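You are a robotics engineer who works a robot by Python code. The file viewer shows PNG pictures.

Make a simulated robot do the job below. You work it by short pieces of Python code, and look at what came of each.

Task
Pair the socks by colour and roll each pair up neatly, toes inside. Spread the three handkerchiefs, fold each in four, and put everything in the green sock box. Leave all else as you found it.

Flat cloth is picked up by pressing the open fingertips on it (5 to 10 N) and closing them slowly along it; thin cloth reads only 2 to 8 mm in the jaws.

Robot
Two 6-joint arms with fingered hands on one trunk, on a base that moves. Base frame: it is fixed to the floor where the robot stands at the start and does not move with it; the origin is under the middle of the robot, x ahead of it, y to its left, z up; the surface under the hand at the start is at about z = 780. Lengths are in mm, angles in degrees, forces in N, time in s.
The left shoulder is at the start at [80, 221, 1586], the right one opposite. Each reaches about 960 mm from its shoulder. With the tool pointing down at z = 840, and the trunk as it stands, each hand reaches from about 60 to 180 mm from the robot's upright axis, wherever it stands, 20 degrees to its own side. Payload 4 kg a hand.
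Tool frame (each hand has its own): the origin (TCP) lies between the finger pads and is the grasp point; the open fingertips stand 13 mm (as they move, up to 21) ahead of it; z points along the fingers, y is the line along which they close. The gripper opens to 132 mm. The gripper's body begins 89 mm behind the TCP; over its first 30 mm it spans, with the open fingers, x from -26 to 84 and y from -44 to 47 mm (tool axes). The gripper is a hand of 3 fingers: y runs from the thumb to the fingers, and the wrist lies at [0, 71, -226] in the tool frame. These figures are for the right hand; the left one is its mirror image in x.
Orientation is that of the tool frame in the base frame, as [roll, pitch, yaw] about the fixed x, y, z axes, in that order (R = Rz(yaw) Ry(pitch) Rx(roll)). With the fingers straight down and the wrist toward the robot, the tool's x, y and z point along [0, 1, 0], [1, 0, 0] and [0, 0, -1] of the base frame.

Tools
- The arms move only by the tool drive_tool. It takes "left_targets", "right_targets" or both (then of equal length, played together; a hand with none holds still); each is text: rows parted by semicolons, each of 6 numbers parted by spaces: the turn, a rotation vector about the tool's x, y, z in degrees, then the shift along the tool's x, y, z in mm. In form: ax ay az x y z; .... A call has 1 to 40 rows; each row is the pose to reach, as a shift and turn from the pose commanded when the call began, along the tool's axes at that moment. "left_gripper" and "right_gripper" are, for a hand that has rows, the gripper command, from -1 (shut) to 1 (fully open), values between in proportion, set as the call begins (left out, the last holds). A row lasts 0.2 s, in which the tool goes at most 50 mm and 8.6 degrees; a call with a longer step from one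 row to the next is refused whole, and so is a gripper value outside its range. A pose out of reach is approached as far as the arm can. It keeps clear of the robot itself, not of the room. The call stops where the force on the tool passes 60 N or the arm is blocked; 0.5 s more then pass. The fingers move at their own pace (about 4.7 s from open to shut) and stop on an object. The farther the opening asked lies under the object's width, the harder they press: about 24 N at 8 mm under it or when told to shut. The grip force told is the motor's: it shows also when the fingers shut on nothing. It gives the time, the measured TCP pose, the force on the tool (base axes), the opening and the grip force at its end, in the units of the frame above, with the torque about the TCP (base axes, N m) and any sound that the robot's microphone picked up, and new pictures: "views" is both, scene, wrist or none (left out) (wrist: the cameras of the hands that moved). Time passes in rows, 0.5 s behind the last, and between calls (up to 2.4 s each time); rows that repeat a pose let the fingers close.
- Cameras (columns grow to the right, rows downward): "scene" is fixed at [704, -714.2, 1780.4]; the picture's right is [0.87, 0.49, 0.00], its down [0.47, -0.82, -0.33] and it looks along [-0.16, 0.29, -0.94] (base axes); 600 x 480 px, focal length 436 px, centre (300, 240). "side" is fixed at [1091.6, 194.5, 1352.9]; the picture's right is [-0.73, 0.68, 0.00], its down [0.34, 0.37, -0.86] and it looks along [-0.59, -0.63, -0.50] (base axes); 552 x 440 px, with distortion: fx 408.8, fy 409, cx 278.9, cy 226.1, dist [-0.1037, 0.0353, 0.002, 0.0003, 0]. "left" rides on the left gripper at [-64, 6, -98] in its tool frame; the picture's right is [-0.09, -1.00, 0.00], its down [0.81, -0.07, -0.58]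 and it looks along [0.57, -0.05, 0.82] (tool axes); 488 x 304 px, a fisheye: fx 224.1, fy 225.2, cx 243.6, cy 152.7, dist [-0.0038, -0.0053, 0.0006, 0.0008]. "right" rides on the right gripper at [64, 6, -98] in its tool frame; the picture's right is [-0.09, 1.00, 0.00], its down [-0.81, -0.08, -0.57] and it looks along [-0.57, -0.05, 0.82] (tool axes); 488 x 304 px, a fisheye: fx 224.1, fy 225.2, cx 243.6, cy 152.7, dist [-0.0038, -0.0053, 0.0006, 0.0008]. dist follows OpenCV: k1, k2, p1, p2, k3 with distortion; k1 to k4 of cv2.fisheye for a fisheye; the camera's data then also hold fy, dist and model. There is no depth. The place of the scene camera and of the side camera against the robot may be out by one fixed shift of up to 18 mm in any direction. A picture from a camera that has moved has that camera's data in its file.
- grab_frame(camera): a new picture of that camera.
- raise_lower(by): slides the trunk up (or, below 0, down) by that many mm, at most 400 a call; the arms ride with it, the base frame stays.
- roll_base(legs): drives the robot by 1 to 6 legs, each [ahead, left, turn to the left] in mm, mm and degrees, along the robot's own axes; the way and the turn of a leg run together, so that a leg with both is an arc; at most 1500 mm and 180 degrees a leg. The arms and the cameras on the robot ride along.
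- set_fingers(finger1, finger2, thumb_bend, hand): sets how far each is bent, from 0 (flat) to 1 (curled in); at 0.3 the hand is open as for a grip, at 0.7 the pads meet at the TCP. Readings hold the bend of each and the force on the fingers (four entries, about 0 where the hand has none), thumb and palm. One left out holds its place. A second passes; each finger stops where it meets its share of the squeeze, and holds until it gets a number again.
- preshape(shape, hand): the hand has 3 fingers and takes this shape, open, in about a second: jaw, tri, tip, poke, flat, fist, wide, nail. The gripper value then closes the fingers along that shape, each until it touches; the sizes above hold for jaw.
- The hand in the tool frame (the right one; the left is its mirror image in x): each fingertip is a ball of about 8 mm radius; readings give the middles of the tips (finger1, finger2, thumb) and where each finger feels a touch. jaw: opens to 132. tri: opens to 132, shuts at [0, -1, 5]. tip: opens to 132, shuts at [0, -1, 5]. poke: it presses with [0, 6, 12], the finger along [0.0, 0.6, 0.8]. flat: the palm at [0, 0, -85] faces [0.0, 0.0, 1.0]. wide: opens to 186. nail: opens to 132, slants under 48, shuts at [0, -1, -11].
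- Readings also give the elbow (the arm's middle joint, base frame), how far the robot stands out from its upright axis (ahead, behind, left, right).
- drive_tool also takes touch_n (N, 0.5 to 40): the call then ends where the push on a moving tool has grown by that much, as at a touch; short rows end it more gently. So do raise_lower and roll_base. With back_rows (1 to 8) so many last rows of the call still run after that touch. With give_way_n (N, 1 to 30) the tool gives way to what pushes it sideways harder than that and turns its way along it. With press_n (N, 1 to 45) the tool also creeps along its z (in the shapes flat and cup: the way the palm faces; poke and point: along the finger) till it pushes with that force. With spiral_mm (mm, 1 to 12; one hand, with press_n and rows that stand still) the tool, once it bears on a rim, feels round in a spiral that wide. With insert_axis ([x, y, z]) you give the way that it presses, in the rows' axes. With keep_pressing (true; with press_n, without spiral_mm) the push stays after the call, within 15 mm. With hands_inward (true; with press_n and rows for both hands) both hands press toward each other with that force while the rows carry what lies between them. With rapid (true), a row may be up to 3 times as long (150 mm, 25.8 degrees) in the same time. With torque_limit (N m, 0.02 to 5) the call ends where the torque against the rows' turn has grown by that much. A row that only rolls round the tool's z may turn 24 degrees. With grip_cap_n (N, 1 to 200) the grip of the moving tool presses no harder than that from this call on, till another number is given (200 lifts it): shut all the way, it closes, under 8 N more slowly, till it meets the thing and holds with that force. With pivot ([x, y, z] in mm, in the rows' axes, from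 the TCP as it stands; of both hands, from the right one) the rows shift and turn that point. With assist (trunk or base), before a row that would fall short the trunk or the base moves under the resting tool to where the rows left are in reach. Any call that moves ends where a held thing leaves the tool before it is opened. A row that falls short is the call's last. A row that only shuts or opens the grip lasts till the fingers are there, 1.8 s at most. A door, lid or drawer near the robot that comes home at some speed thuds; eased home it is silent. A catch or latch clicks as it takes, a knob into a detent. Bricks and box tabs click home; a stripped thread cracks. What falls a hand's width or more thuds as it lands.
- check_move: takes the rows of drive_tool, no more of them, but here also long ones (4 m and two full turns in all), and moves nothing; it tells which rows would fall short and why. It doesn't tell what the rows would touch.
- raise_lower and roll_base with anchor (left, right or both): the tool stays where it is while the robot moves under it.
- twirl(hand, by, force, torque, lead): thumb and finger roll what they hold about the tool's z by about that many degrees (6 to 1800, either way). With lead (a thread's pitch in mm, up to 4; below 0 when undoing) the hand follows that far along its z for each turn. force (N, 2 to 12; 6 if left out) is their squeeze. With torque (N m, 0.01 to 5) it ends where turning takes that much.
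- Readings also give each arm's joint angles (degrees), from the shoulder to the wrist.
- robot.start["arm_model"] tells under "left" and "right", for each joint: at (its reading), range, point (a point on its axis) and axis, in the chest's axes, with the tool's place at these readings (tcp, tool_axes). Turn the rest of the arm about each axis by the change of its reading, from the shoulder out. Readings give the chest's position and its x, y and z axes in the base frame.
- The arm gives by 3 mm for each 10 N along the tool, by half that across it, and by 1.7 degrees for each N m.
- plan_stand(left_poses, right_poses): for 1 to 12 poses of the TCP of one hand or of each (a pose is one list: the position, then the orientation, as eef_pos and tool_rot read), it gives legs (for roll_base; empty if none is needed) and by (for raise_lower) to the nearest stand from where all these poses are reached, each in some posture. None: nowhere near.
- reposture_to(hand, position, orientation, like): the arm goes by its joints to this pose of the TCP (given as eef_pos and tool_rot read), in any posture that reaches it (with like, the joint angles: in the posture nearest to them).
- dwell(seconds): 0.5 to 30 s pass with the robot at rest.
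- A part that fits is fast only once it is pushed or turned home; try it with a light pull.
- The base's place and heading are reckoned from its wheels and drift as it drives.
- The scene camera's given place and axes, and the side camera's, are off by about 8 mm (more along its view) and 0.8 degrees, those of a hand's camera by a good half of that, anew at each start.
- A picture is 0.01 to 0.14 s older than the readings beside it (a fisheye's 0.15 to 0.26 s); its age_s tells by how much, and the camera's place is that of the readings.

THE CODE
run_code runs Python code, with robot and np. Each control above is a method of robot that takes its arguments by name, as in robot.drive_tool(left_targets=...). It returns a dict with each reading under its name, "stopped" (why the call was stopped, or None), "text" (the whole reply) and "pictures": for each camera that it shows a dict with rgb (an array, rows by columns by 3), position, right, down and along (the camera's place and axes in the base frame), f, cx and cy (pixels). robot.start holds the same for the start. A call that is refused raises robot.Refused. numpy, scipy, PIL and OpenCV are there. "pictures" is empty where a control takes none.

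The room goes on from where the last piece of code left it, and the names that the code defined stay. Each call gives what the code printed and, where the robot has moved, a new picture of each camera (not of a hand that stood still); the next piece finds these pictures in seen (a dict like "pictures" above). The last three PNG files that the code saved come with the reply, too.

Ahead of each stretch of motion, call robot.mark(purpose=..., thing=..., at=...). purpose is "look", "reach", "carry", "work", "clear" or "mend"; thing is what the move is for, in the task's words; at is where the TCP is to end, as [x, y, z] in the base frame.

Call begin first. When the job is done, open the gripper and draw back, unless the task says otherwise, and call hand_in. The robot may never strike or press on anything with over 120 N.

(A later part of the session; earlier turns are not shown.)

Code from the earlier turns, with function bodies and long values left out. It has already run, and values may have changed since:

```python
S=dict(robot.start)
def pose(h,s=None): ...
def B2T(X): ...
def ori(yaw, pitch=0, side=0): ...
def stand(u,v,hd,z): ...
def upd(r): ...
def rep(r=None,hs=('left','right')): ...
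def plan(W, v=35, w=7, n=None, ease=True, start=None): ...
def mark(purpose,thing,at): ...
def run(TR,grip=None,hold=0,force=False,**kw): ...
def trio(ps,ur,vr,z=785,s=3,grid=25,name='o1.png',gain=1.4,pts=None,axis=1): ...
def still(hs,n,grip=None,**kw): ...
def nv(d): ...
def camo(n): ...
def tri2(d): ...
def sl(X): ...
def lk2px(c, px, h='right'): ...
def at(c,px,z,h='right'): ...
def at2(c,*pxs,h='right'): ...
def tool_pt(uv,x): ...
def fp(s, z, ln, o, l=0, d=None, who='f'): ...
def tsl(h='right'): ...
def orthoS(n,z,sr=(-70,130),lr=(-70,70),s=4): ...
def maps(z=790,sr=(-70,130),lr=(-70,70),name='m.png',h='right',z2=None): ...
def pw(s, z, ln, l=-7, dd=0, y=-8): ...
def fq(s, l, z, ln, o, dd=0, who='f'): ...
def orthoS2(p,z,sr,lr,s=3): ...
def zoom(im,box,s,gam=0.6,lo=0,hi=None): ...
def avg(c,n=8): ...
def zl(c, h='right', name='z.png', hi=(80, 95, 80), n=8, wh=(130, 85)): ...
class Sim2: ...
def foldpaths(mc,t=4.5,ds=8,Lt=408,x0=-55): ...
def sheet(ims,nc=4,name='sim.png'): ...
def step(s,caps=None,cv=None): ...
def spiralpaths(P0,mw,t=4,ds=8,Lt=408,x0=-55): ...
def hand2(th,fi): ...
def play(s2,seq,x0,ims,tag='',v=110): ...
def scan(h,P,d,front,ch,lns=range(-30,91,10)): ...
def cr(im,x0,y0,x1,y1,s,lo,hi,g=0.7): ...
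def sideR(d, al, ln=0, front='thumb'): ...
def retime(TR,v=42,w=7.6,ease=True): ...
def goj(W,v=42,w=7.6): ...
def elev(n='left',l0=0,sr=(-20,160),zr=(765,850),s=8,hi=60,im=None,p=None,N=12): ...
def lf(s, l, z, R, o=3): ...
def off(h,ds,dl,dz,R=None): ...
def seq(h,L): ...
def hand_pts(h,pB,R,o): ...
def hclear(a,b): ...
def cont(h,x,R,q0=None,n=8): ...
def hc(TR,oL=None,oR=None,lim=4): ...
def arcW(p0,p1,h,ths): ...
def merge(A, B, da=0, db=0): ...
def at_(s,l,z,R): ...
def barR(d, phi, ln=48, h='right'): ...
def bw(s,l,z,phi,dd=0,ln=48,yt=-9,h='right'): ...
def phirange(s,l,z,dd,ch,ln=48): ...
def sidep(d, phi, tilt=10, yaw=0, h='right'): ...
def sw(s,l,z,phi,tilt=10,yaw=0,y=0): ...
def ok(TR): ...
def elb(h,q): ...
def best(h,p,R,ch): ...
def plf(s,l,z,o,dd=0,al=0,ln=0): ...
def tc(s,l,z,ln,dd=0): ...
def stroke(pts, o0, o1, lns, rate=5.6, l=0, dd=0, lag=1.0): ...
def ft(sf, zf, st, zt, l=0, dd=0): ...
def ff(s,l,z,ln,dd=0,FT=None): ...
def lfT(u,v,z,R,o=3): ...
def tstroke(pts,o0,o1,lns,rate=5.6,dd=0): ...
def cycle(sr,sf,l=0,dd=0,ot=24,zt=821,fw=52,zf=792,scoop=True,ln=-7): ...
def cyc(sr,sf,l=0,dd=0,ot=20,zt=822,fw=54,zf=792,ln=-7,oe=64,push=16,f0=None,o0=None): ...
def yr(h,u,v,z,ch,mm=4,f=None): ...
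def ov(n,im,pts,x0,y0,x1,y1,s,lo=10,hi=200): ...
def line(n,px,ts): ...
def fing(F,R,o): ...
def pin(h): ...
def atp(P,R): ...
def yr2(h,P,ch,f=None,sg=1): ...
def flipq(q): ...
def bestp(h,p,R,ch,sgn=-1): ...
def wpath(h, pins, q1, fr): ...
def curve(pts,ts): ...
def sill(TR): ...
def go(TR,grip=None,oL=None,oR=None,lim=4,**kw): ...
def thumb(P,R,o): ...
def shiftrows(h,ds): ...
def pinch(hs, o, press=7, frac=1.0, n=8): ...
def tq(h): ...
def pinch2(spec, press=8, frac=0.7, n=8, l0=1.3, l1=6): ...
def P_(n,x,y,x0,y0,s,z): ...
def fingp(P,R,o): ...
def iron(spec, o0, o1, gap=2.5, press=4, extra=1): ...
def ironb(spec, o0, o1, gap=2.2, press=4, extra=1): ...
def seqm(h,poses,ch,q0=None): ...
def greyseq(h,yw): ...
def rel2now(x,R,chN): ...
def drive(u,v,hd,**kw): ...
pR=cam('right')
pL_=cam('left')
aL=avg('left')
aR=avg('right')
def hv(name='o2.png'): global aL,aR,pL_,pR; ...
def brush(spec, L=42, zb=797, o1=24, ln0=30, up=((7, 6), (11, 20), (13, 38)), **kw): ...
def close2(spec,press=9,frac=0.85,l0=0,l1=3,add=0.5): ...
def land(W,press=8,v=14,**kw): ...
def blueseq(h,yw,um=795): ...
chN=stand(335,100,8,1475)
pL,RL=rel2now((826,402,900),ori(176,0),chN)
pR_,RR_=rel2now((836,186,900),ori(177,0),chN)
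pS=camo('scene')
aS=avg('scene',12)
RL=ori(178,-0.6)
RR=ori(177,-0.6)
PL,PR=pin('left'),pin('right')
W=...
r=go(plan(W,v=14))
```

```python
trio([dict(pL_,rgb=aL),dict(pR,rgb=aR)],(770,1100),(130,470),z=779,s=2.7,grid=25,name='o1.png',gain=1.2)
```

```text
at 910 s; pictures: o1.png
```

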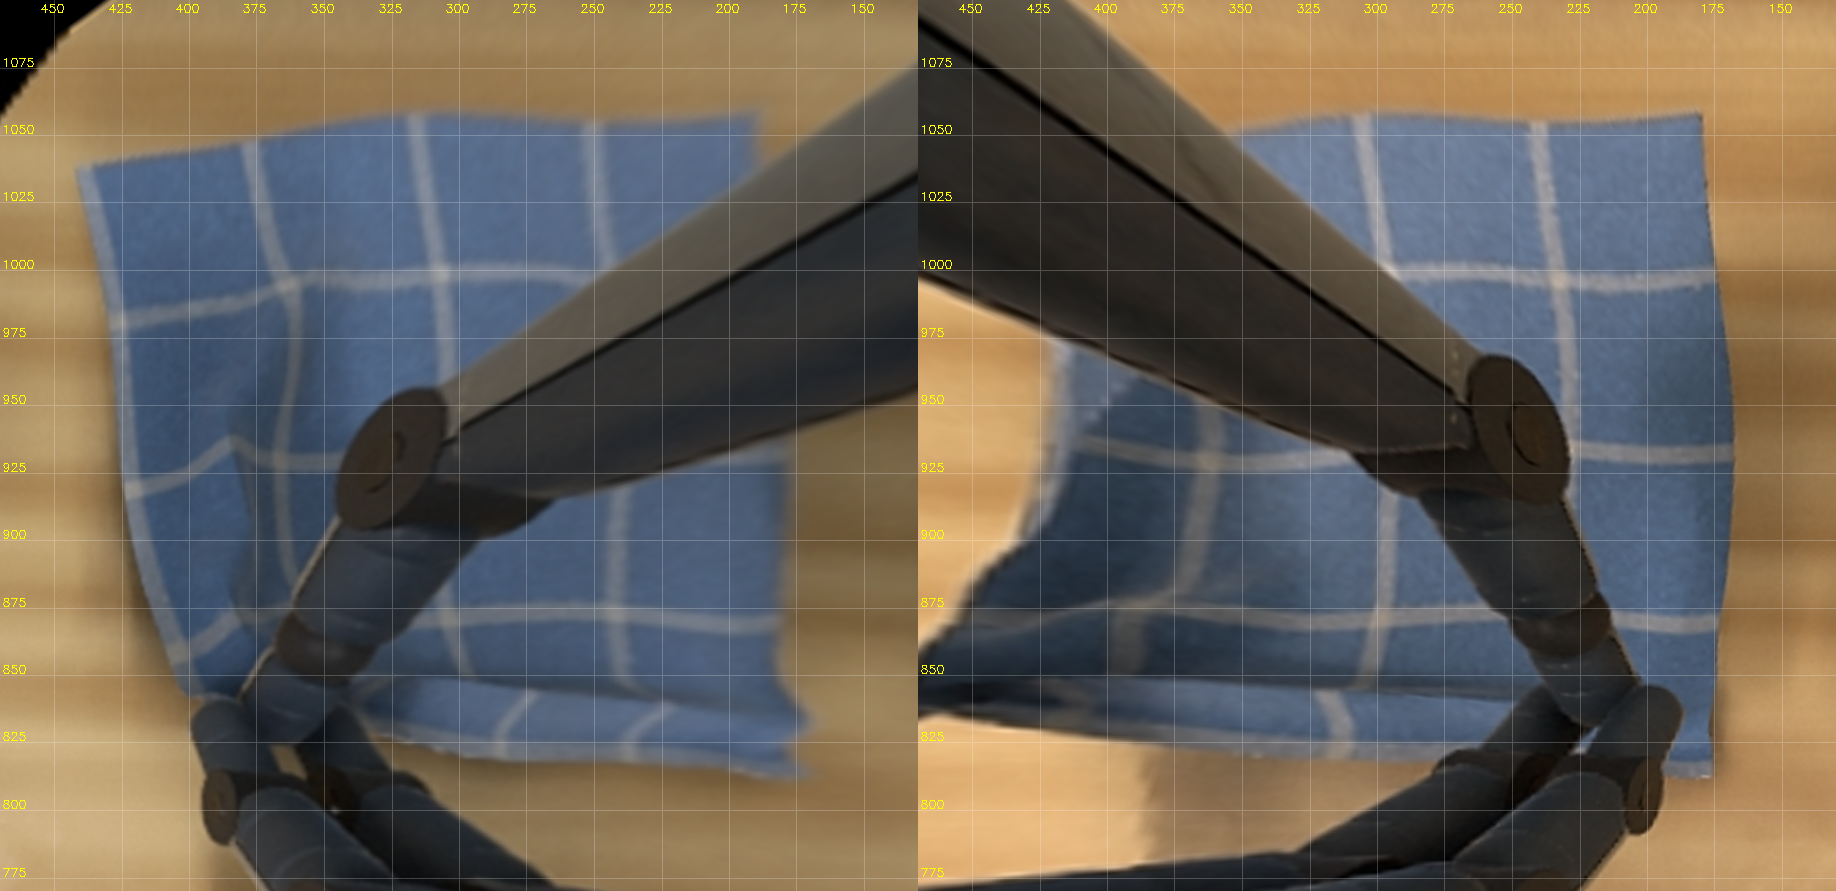

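```python
mark('mend','blue handkerchief: pinch the right corner again',(831,197,795))
RR=ori(177,-0.2)
r=land({'right':[fingp((812,195,840),ori(177,3),14),fingp((805,198,822),RR,30),fingp((805,198,793),RR,38)]},press=8,v=9,grip={'right':38}); hv('o1.png')
```

```text
hand gap [112, 109, 107, 106, 106, 107, 108, 109, 110] lowest 784
sim right 9 rows, err 0.2 margins [ 71.  74.  58. 132.  42.  38.] end [ -36.    9.   81.  -32.  -63. -125.]
arm clearance 198
right free [ 0.5  0.3 -0.5] F 11.8 centre of load y 25.0 (+ = fingers) x 13.4 [5.1, 5.7, 0.1, 0.0, 0.4, 0.1] [[12.5, 27.2, 4.4], [-11.3, 26.9, 4.9], [-0.2, -29.3, 3.2]] [832.  196.6 794. ]
at 913 s; pictures: scene, right, side, o1.png
```

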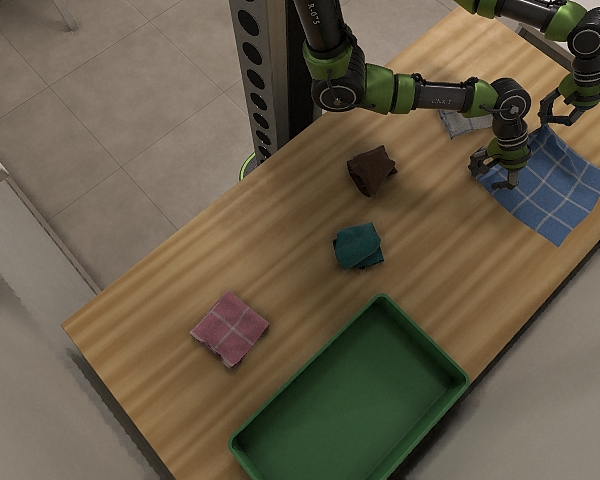

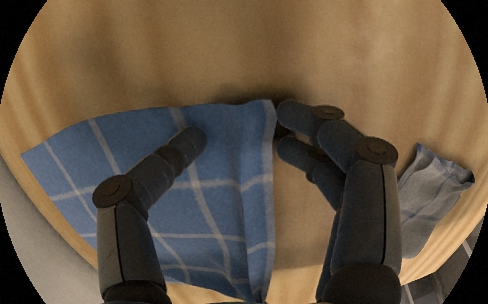

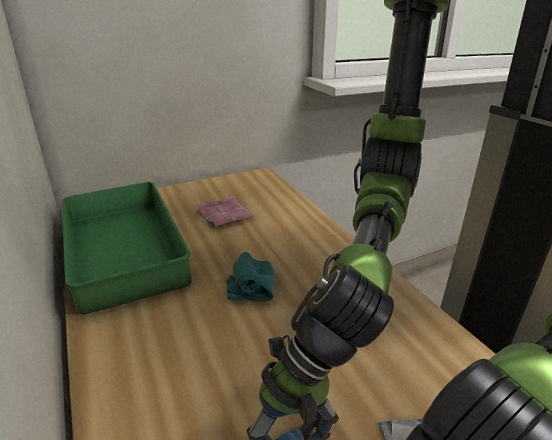

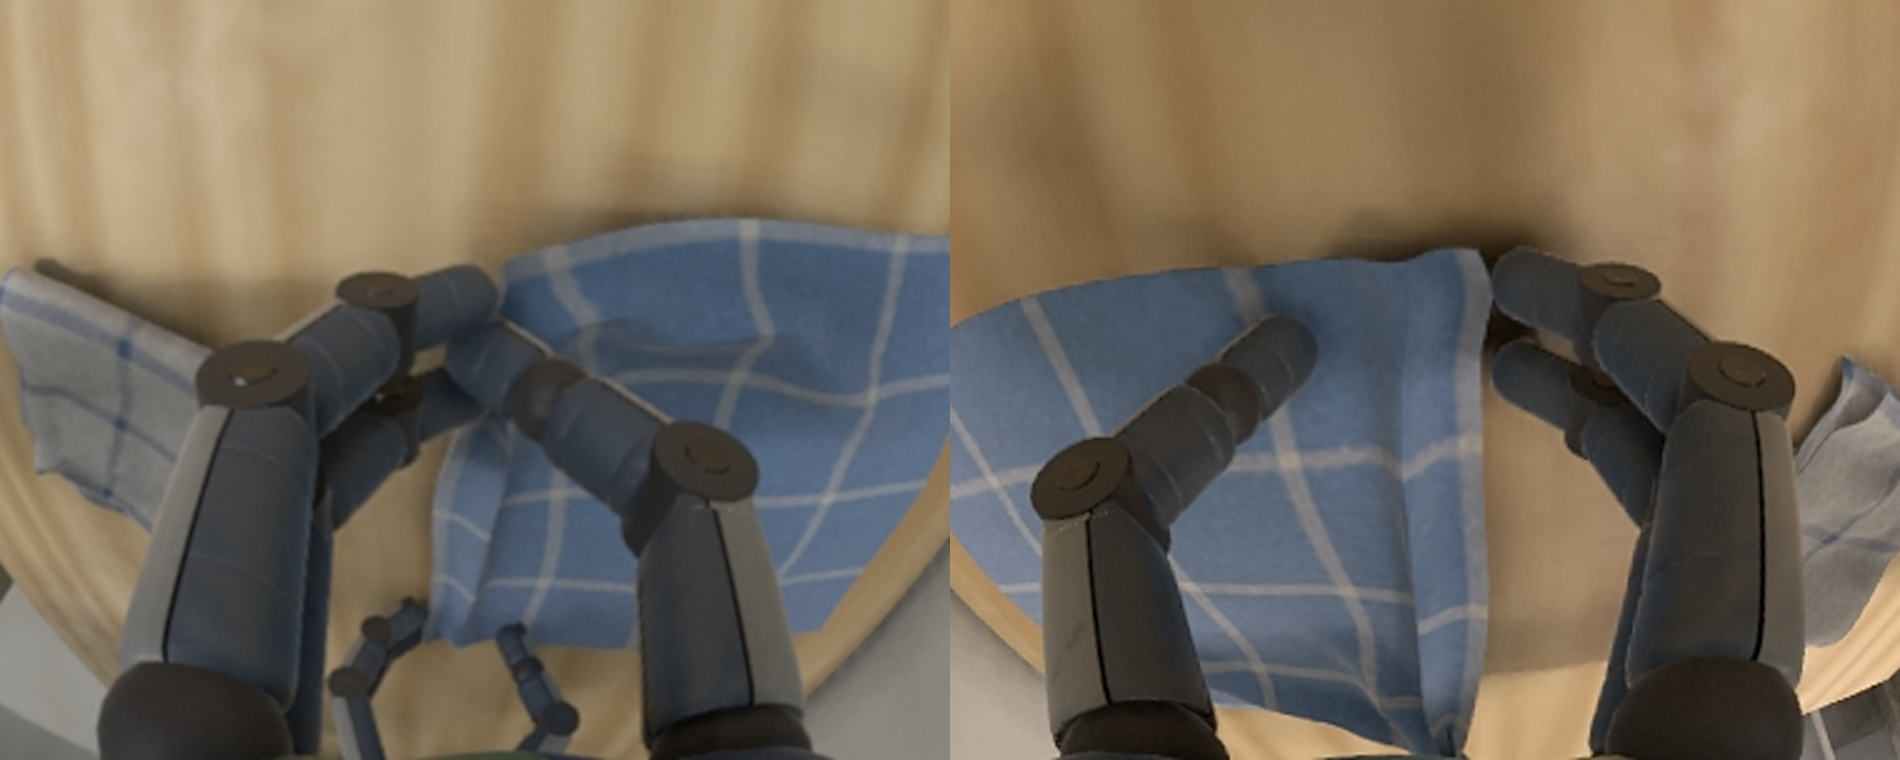

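```python
l0=0.6
r=run({'right':[(pose('right')[0],ori(177,l0))]*2},press_n=9); ff=S['right_finger forces']; F=S['right_ft_force'][2]+0.5; sh=(ff[0]+ff[1])/F; print(tq('right'),ff,sh)
if sh>0.72: l0+=0.5
elif sh<0.3: l0-=0.35
r=close2({'right':(177,38)},press=9,frac=0.85,l0=l0,l1=4,add=0.2); rep(r,('right',))
if S['right_finger_force']<15: r=still(['right'],2,grip={'right':0}); print(S['right_finger_force'])
hv('o1.png'); PR=pin('right'); print(PR); assert abs(PR[0]-848)<12 and abs(PR[1]-196)<8
mark('work','blue handkerchief: fold it in half',(842,192,843))
r=go(plan({'right':[atp(PR+[0,0,20],ori(177,4)),atp(PR+[-6,-4,48],ori(177,6))]},v=14)); rep(r); hv()
```

```text
sim right 2 rows, err 0.0 margins [ 72.  75.  68. 133.  52.  47.] end [ -35.    9.   79.  -31.  -63. -125.]
arm clearance 205
(array([0.114, 0.107, 0.071]), array([-0.7, -1.8,  8.9])) [0.1, 2.0, 0.1, 0.0, 6.1, 0.0] 0.22340425531914893
sim right 9 rows, err 0.0 margins [ 72.  75.  68. 133.  52.  44.] end [ -33.   12.   76.  -29.  -62. -128.]
arm clearance 205
  > right joints allow a turn about the tool's z of: [310.0, -30.0]
right T [850.7 197.1 794.8] yaw 177 z [-0.04  0.   -1.  ] F [-3.  -0.2  9.4] open 0.0 grip 24.1 tips [[12.0, 2.0, 6.2], [-11.8, 3.4, 5.7], [-0.7, -7.9, 4.0]] ff [0.0, 8.0, 0.1, 0.0, 0.0, 0.0] q [ -33.   12.   76.  -29.  -62. -128.]
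t 916.8 chest [ 337.  105. 1430.] [348.7, 1.8, -8.3]
[850.5682623  197.10032612 790.30363207]
hand gap [105, 104, 103, 105, 107, 108] lowest 785
sim right 6 rows, err 0.2 margins [ 74.  78.  63. 136.  43.  37.] end [ -32.   12.   84.  -24.  -72. -135.]
arm clearance 204
  > right joints allow a turn about the tool's z of: [80.0, -30.0]
left T [834.9 402.4 842.1] yaw 176 z [-0.1   0.01 -0.99] F [-0.5  0.8 -0.8] open 0.0 grip 24.1 tips [[-12.0, 3.2, 5.2], [11.8, 1.1, 3.3], [-0.2, -2.3, 2.4]] ff [0.1, 0.0, 0.0, 0.1, 0.0, 0.0] q [  2.   4.  95.   8. -66. 165.]
right T [845.3 191.9 838.2] yaw 177 z [-0.11  0.   -0.99] F [-0.1  0.8 -0.3] open 0.0 grip 24.5 tips [[12.0, 2.0, 6.2], [-11.1, 3.2, 4.9], [-0.7, -7.9, 4.0]] ff [0.0, 0.1, 0.0, 0.0, 0.0, 0.1] q [ -32.   12.   84.  -24.  -72. -134.]
t 918.6 chest [ 339.  105. 1430.] [348.8, 1.8, -8.3]
at 919 s; pictures: scene, right, side, o1.png, o2.png
```

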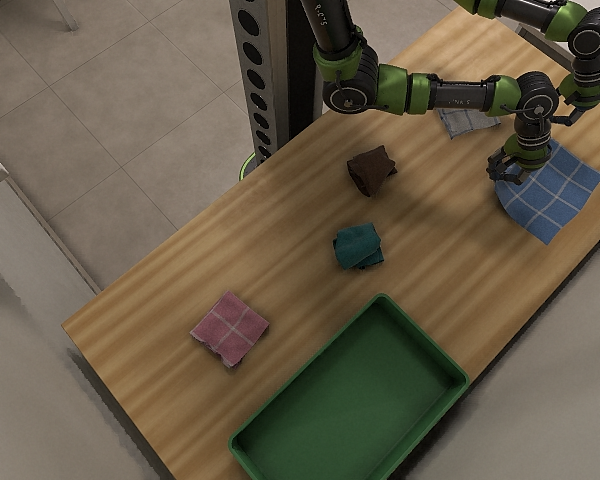

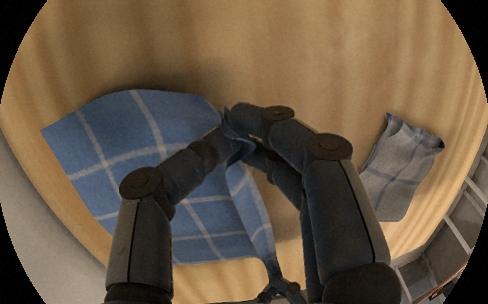

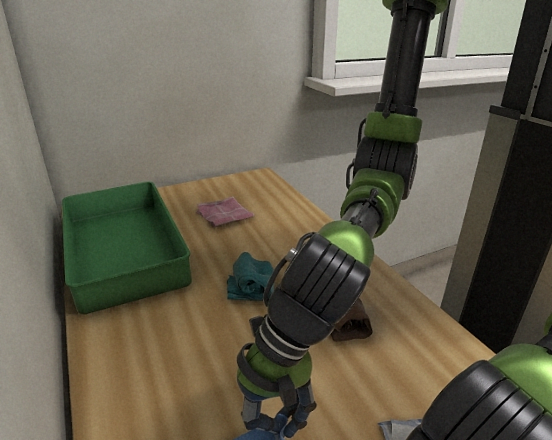

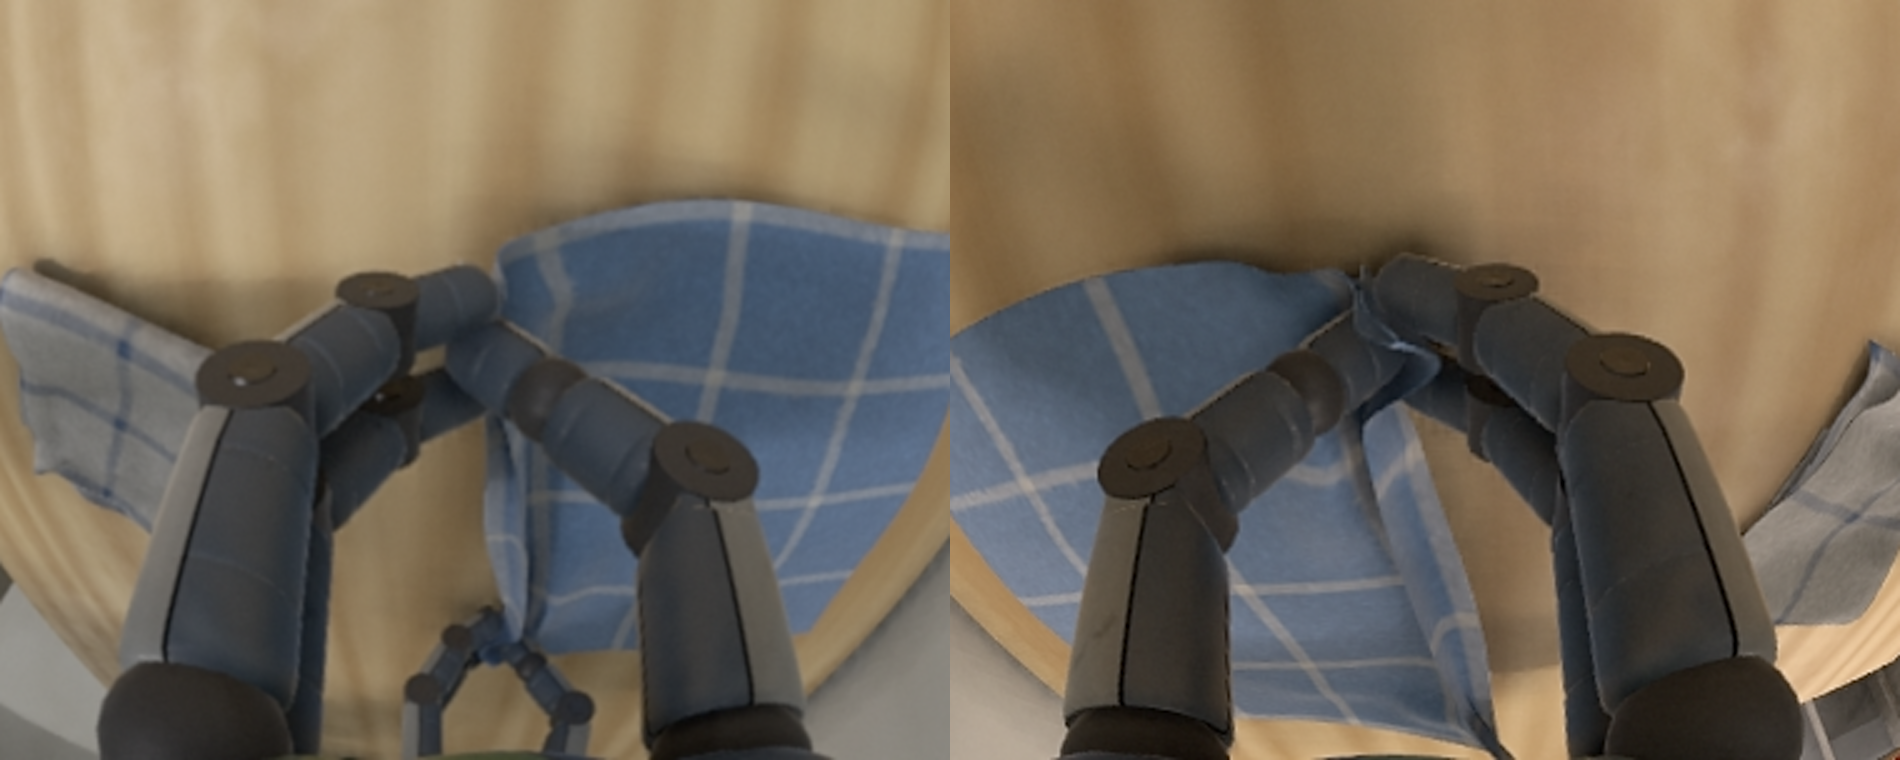

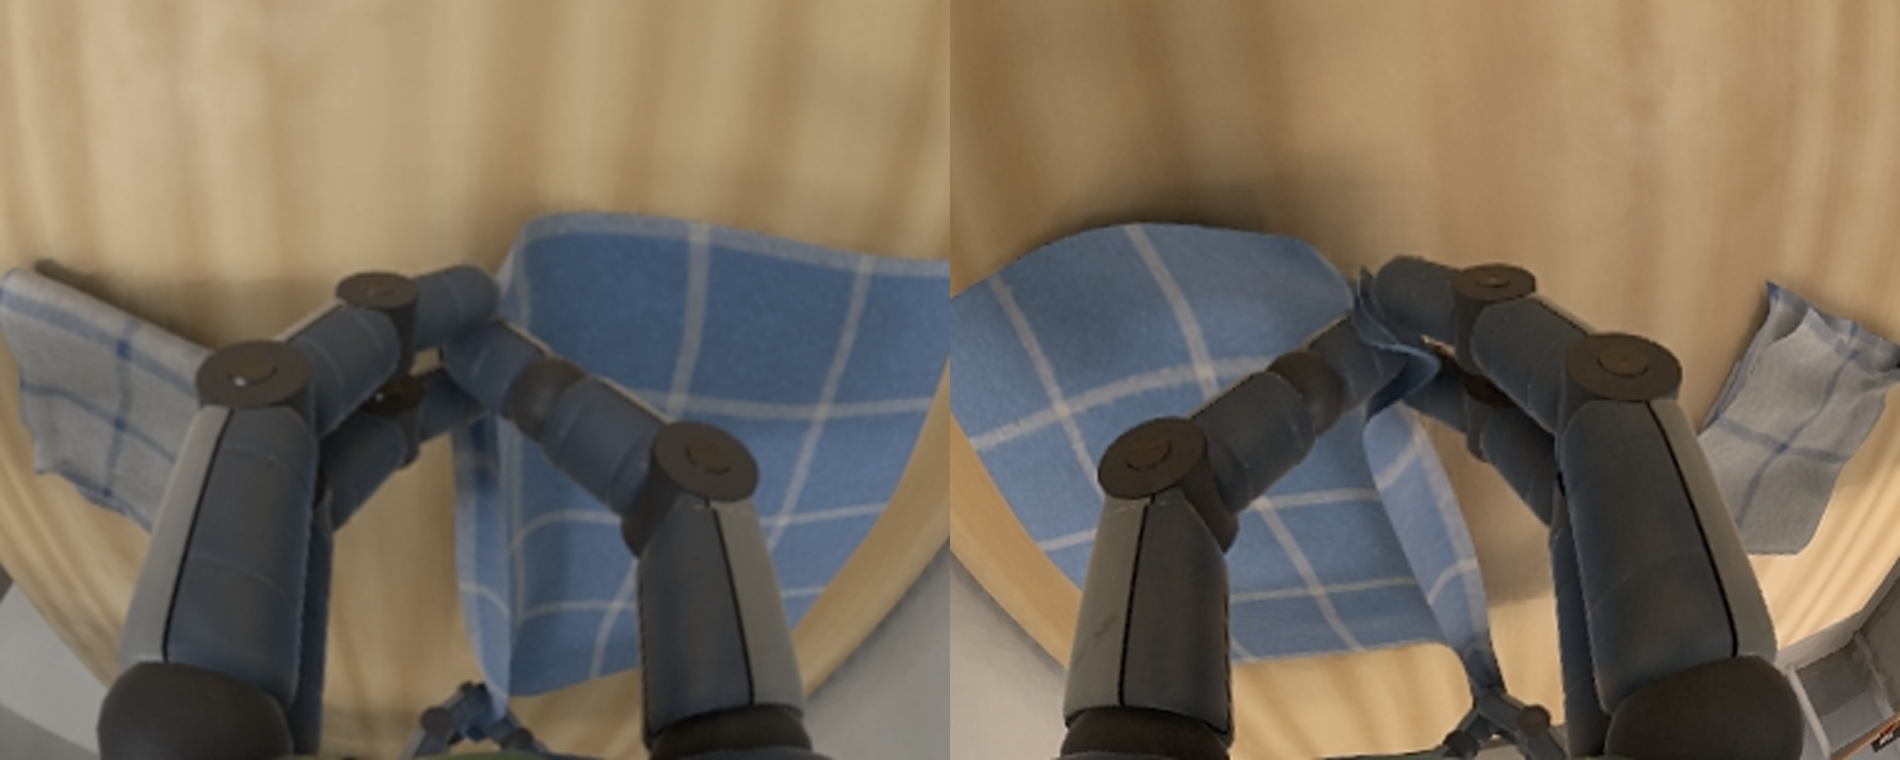

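```python
mark('work','blue handkerchief: fold it in half',(785,402,876))
W={'left':[atp((800,402,846),ori(175,6)),atp((782,402,872),ori(174,8))],'right':[atp((808,190,838),ori(177,6)),atp((790,189,860),ori(177,8))]}
r=go(plan(W,v=16)); rep(r); hv(); pS=camo('scene'); aS=avg('scene',12)
trio([dict(pS,rgb=aS),dict(pL_,rgb=aL),dict(pR,rgb=aR)],(720,1020),(130,470),z=779,s=1.9,grid=25,name='o1.png',gain=1.2)
```

```text
hand gap [109, 110, 111, 111, 112, 112, 112] lowest 823
sim left 7 rows, err 0.2 margins [104.  64.  40. 155.  40.   7.] end [  3.  -1. 107.   9. -75. 163.]
sim right 7 rows, err 0.2 margins [ 72.  72.  51. 140.  35.  38.] end [ -35.    6.   96.  -23.  -80. -134.]
arm clearance 210
  > left joints allow a turn about the tool's z of: [80.0, 0.0]
  > right joints allow a turn about the tool's z of: [60.0, -30.0]
left T [782.4 401.7 876.7] yaw 174 z [-0.14  0.01 -0.99] F [-0.4  0.4 -1.2] open 0.0 grip 24.2 tips [[-12.0, 3.2, 5.2], [11.8, 1.1, 3.3], [-0.2, -2.3, 2.4]] ff [0.0, 0.1, 0.0, 0.1, 0.0, 0.0] q [  3.  -2. 108.   9. -75. 163.]
right T [790.1 188.8 864.2] yaw 177 z [-0.14  0.01 -0.99] F [-0.1  0.7 -0.5] open 0.0 grip 23.8 tips [[12.0, 2.0, 6.2], [-11.1, 3.2, 4.9], [-0.7, -7.9, 4.0]] ff [0.0, 0.0, 0.0, 0.0, 0.0, 0.0] q [ -36.    6.   96.  -23.  -80. -133.]
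t 920.5 chest [ 339.  105. 1430.] [348.8, 1.8, -8.3]
at 920 s; pictures: scene, right, left, side, o2.png, o1.png
```

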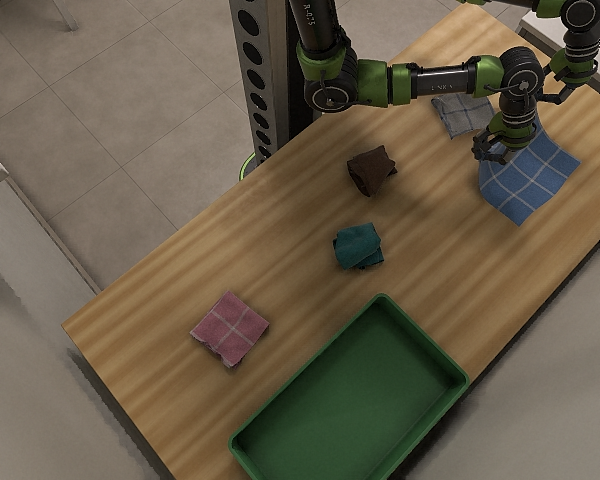

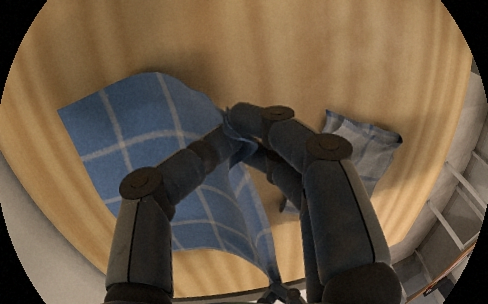

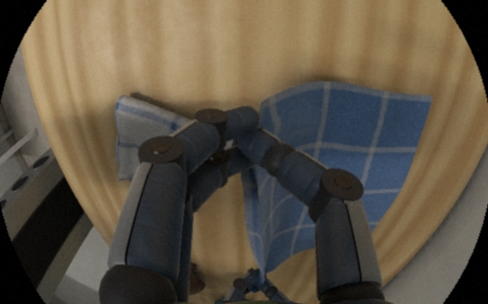

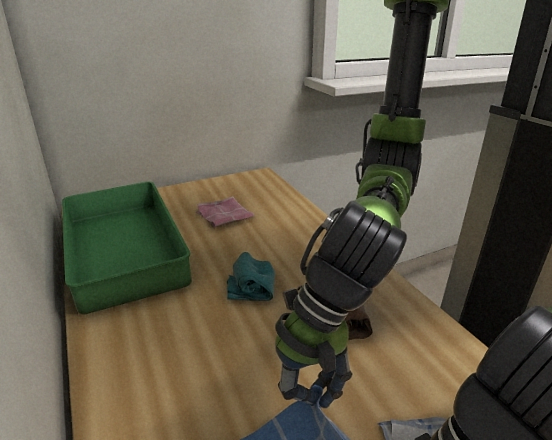

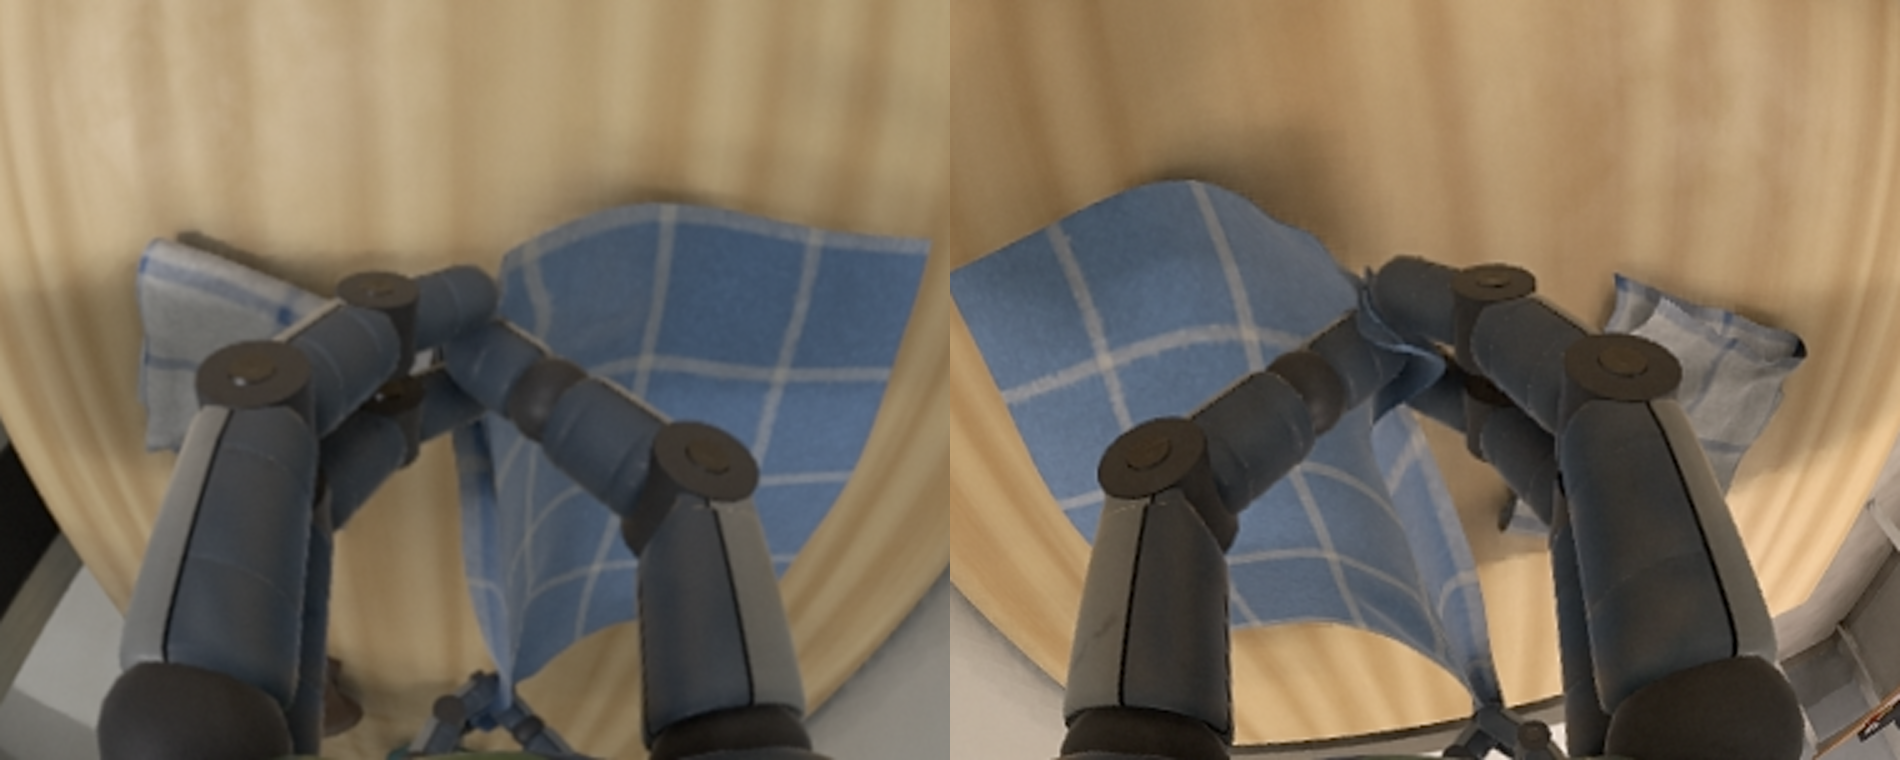

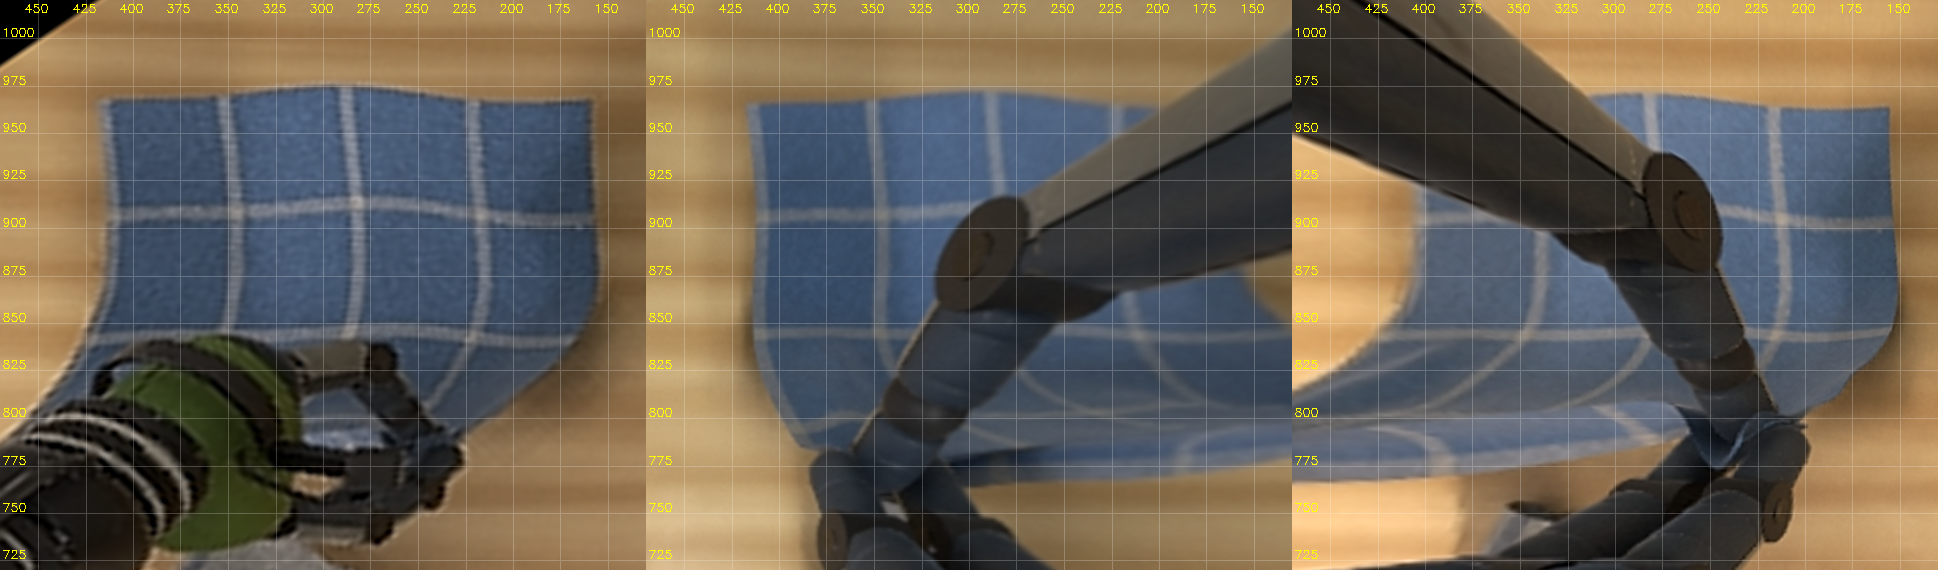

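```python
W={'left':[atp((762,398,872),ori(174,8)),atp((741,394,872),ori(174,8))],'right':[atp((769,184,859),ori(177,8)),atp((748,180,859),ori(177,8))]}
r=go(plan(W,v=14)); rep(r); hv(); pS=camo('scene'); aS=avg('scene',12)
trio([dict(pS,rgb=aS),dict(pL_,rgb=aL),dict(pR,rgb=aR)],(700,970),(120,460),z=779,s=1.9,grid=25,name='o1.png',gain=1.2)
```

```text
hand gap [112, 113, 113, 113, 113] lowest 848
sim left 5 rows, err 0.2 margins [104.  58.  33. 155.  40.   9.] end [  3.  -8. 114.   9. -75. 163.]
sim right 5 rows, err 0.2 margins [ 68.  67.  45. 140.  33.  39.] end [ -39.    1.  102.  -24.  -82. -131.]
arm clearance 212
  > left joints allow a turn about the tool's z of: [80.0, 0.0]
  > right joints allow a turn about the tool's z of: [50.0, -30.0]
left T [741.8 394.4 876.4] yaw 174 z [-0.14  0.01 -0.99] F [-0.5 -0.2 -1. ] open 0.0 grip 24.0 tips [[-12.0, 3.2, 5.2], [11.8, 1.1, 3.3], [-0.2, -2.3, 2.4]] ff [0.0, 0.1, 0.1, 0.0, 0.0, 0.1] q [  3.  -8. 114.  10. -75. 163.]
right T [748.9 180.4 864. ] yaw 177 z [-0.14  0.01 -0.99] F [-0.6  1.4  0. ] open 0.0 grip 23.7 tips [[12.0, 2.0, 6.2], [-11.1, 3.2, 4.9], [-0.7, -7.9, 4.0]] ff [0.1, 0.0, 0.1, 0.0, 0.0, 0.1] q [ -39.    1.  102.  -24.  -82. -131.]
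t 922.0 chest [ 338.  105. 1430.] [348.8, 1.8, -8.3]
at 922 s; pictures: scene, right, left, side, o2.png, o1.png
```

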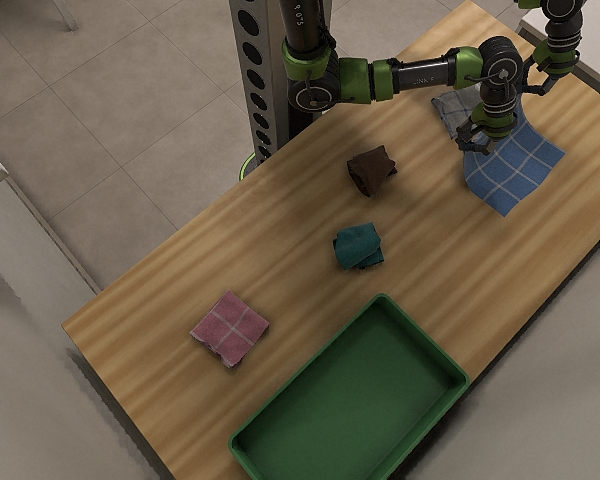

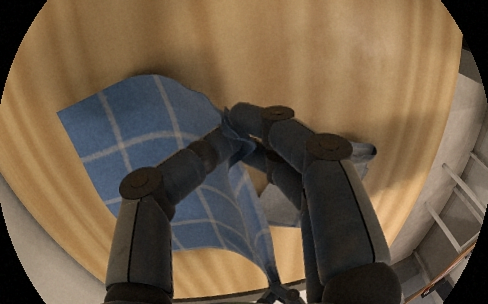

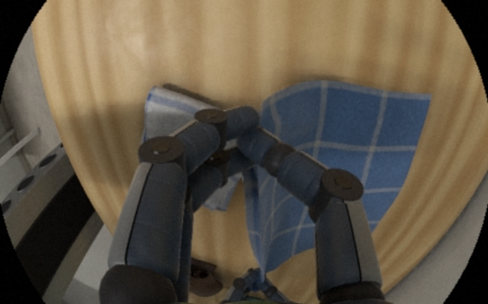

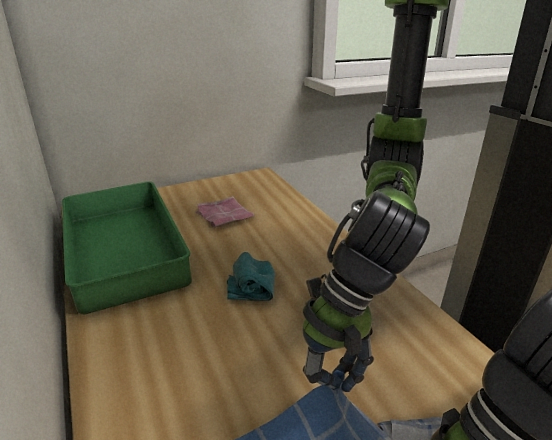

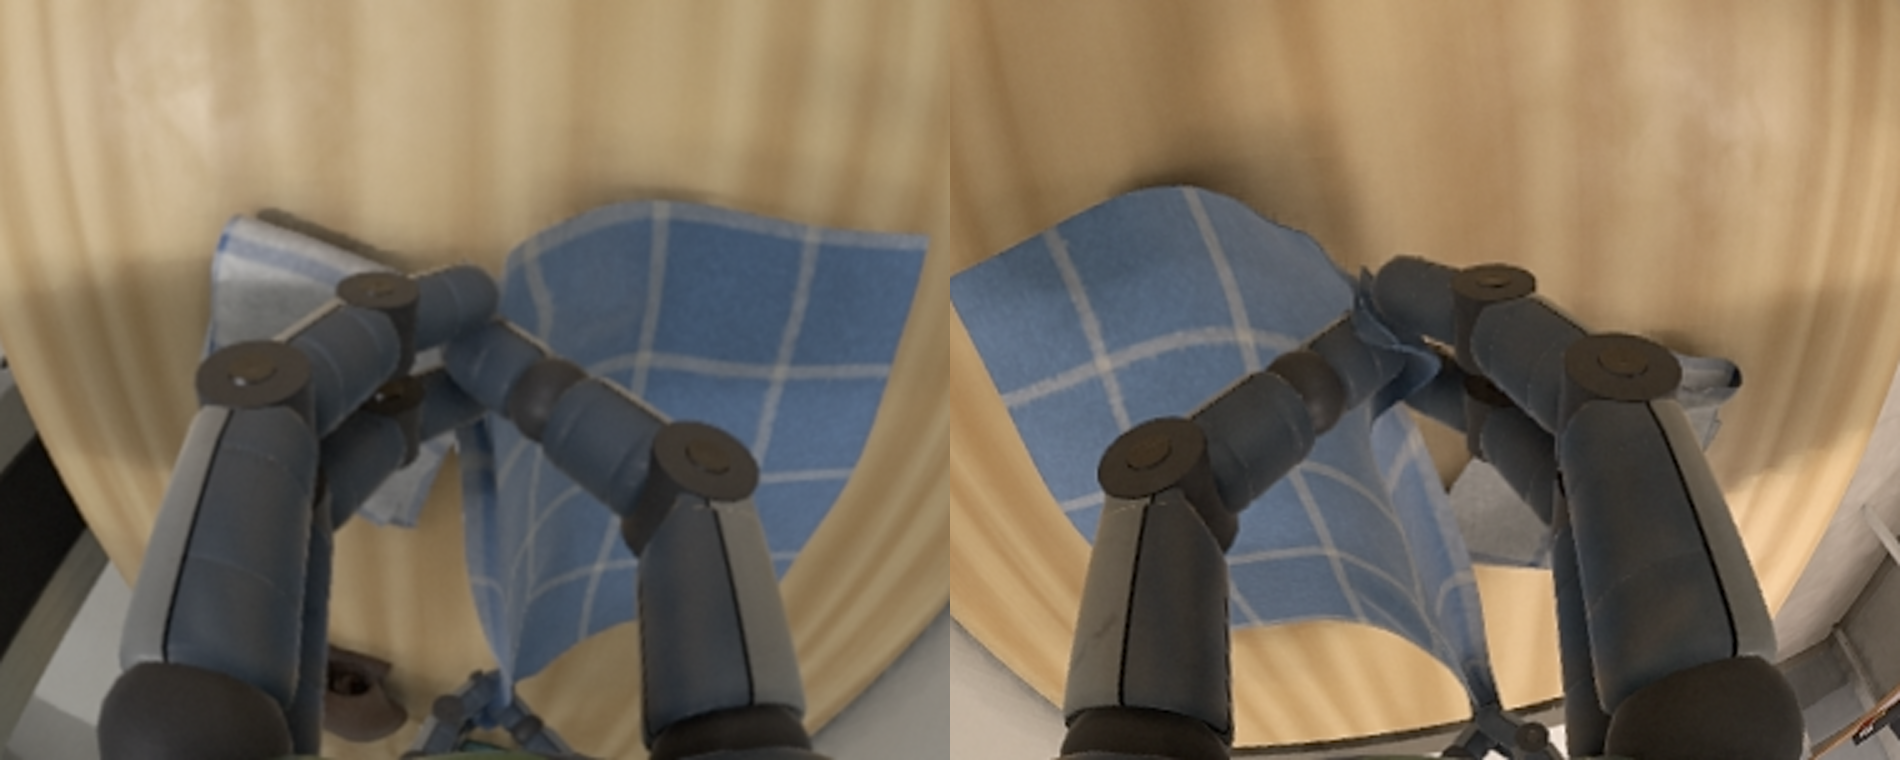

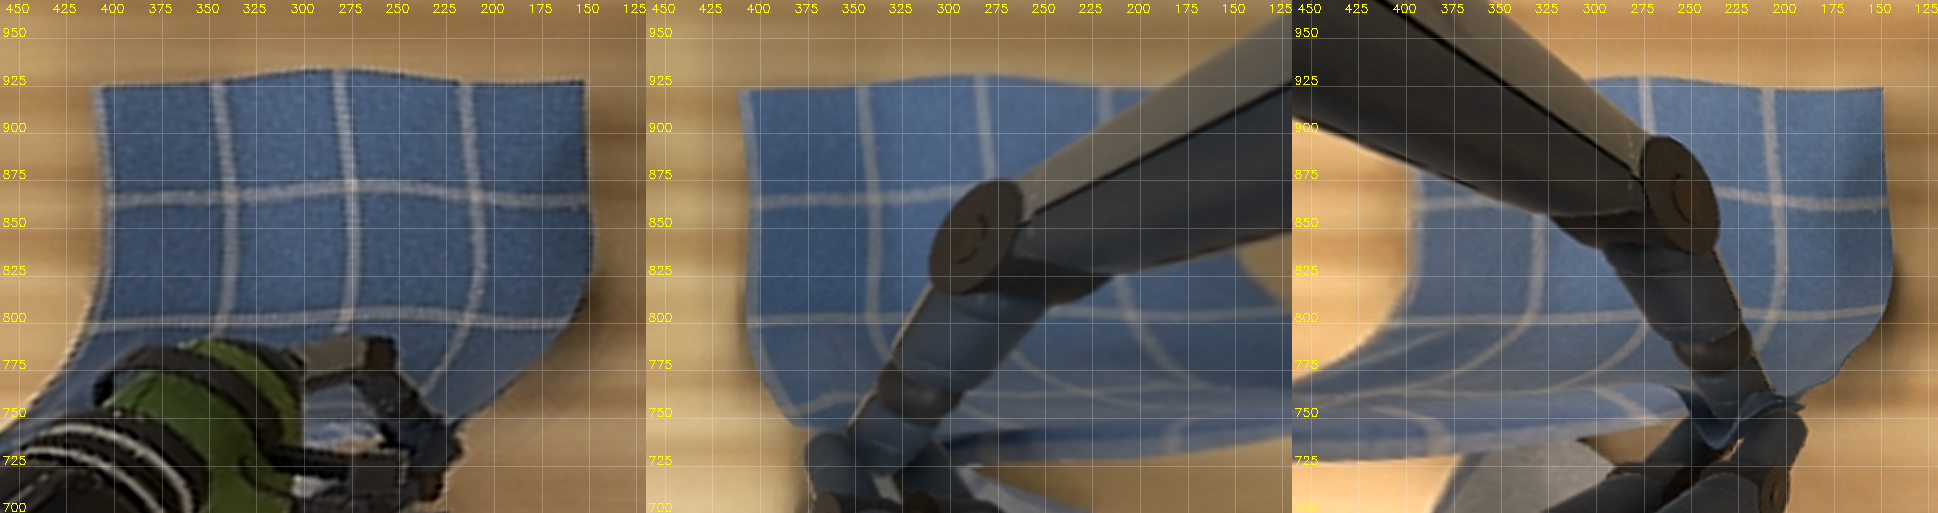

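```python
mark('work','blue handkerchief: fold it in half',(892,388,807))
aLf=[(-28,92,10),(3,91,13),(31,81,17),(58,57,22),(80,34,27),(89,22,30)]
aRt=[(-24,78,10),(0,78,13),(25,71,17),(48,52,22),(67,33,27),(75,22,30)]
W={'left':[atp((799+du,394-6*min(1,(i+1)/3),781+dz),ori(174,ln)) for i,(du,dz,ln) in enumerate(aLf)],'right':[atp((800+du,180-7*min(1,(i+1)/3),781+dz),ori(178,ln)) for i,(du,dz,ln) in enumerate(aRt)]}
r=go(plan(W,v=20)); rep(r); hv(); pS=camo('scene'); aS=avg('scene',12)
trio([dict(pS,rgb=aS),dict(pL_,rgb=aL),dict(pR,rgb=aR)],(750,970),(120,460),z=783,s=1.9,grid=25,name='o1.png',gain=1.2)
```

```text
hand gap [113, 113, 113, 113, 113, 112, 112, 111, 111, 110, 110] lowest 789
sim left 11 rows, err 0.3 margins [103.  60.  35. 155.  35.   3.] end [ -4.  32.  49.   2. -71. 169.]
sim right 11 rows, err 0.2 margins [ 70.  68.  46. 141.  33.  25.] end [ -21.   30.   51.   -5.  -73. -147.]
arm clearance 211
  > left joints allow a turn about the tool's z of: [50.0, 0.0]
  > right joints allow a turn about the tool's z of: [40.0, -20.0]
left T [890.8 387.8 807.1] yaw 174 z [-0.5   0.05 -0.87] F [-0.1  0.5  0.1] open 0.0 grip 23.8 tips [[-11.6, 3.8, 5.1], [11.8, 1.1, 3.3], [0.0, -1.7, 1.9]] ff [0.1, 0.0, 0.1, 0.0, 0.0, 0.1] q [ -3.  31.  50.   2. -72. 169.]
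right T [876.8 172.4 806.1] yaw 178 z [-0.5   0.02 -0.87] F [-0.5  0.8  0.5] open 0.0 grip 23.7 tips [[12.7, 1.0, 6.9], [-11.1, 3.2, 4.9], [-0.7, -7.9, 4.0]] ff [0.0, 0.0, 0.1, 0.1, 0.0, 0.0] q [ -21.   29.   53.   -6.  -74. -147.]
t 924.8 chest [ 340.  105. 1430.] [348.8, 1.8, -8.3]
at 925 s; pictures: scene, right, left, side, o2.png, o1.png
```

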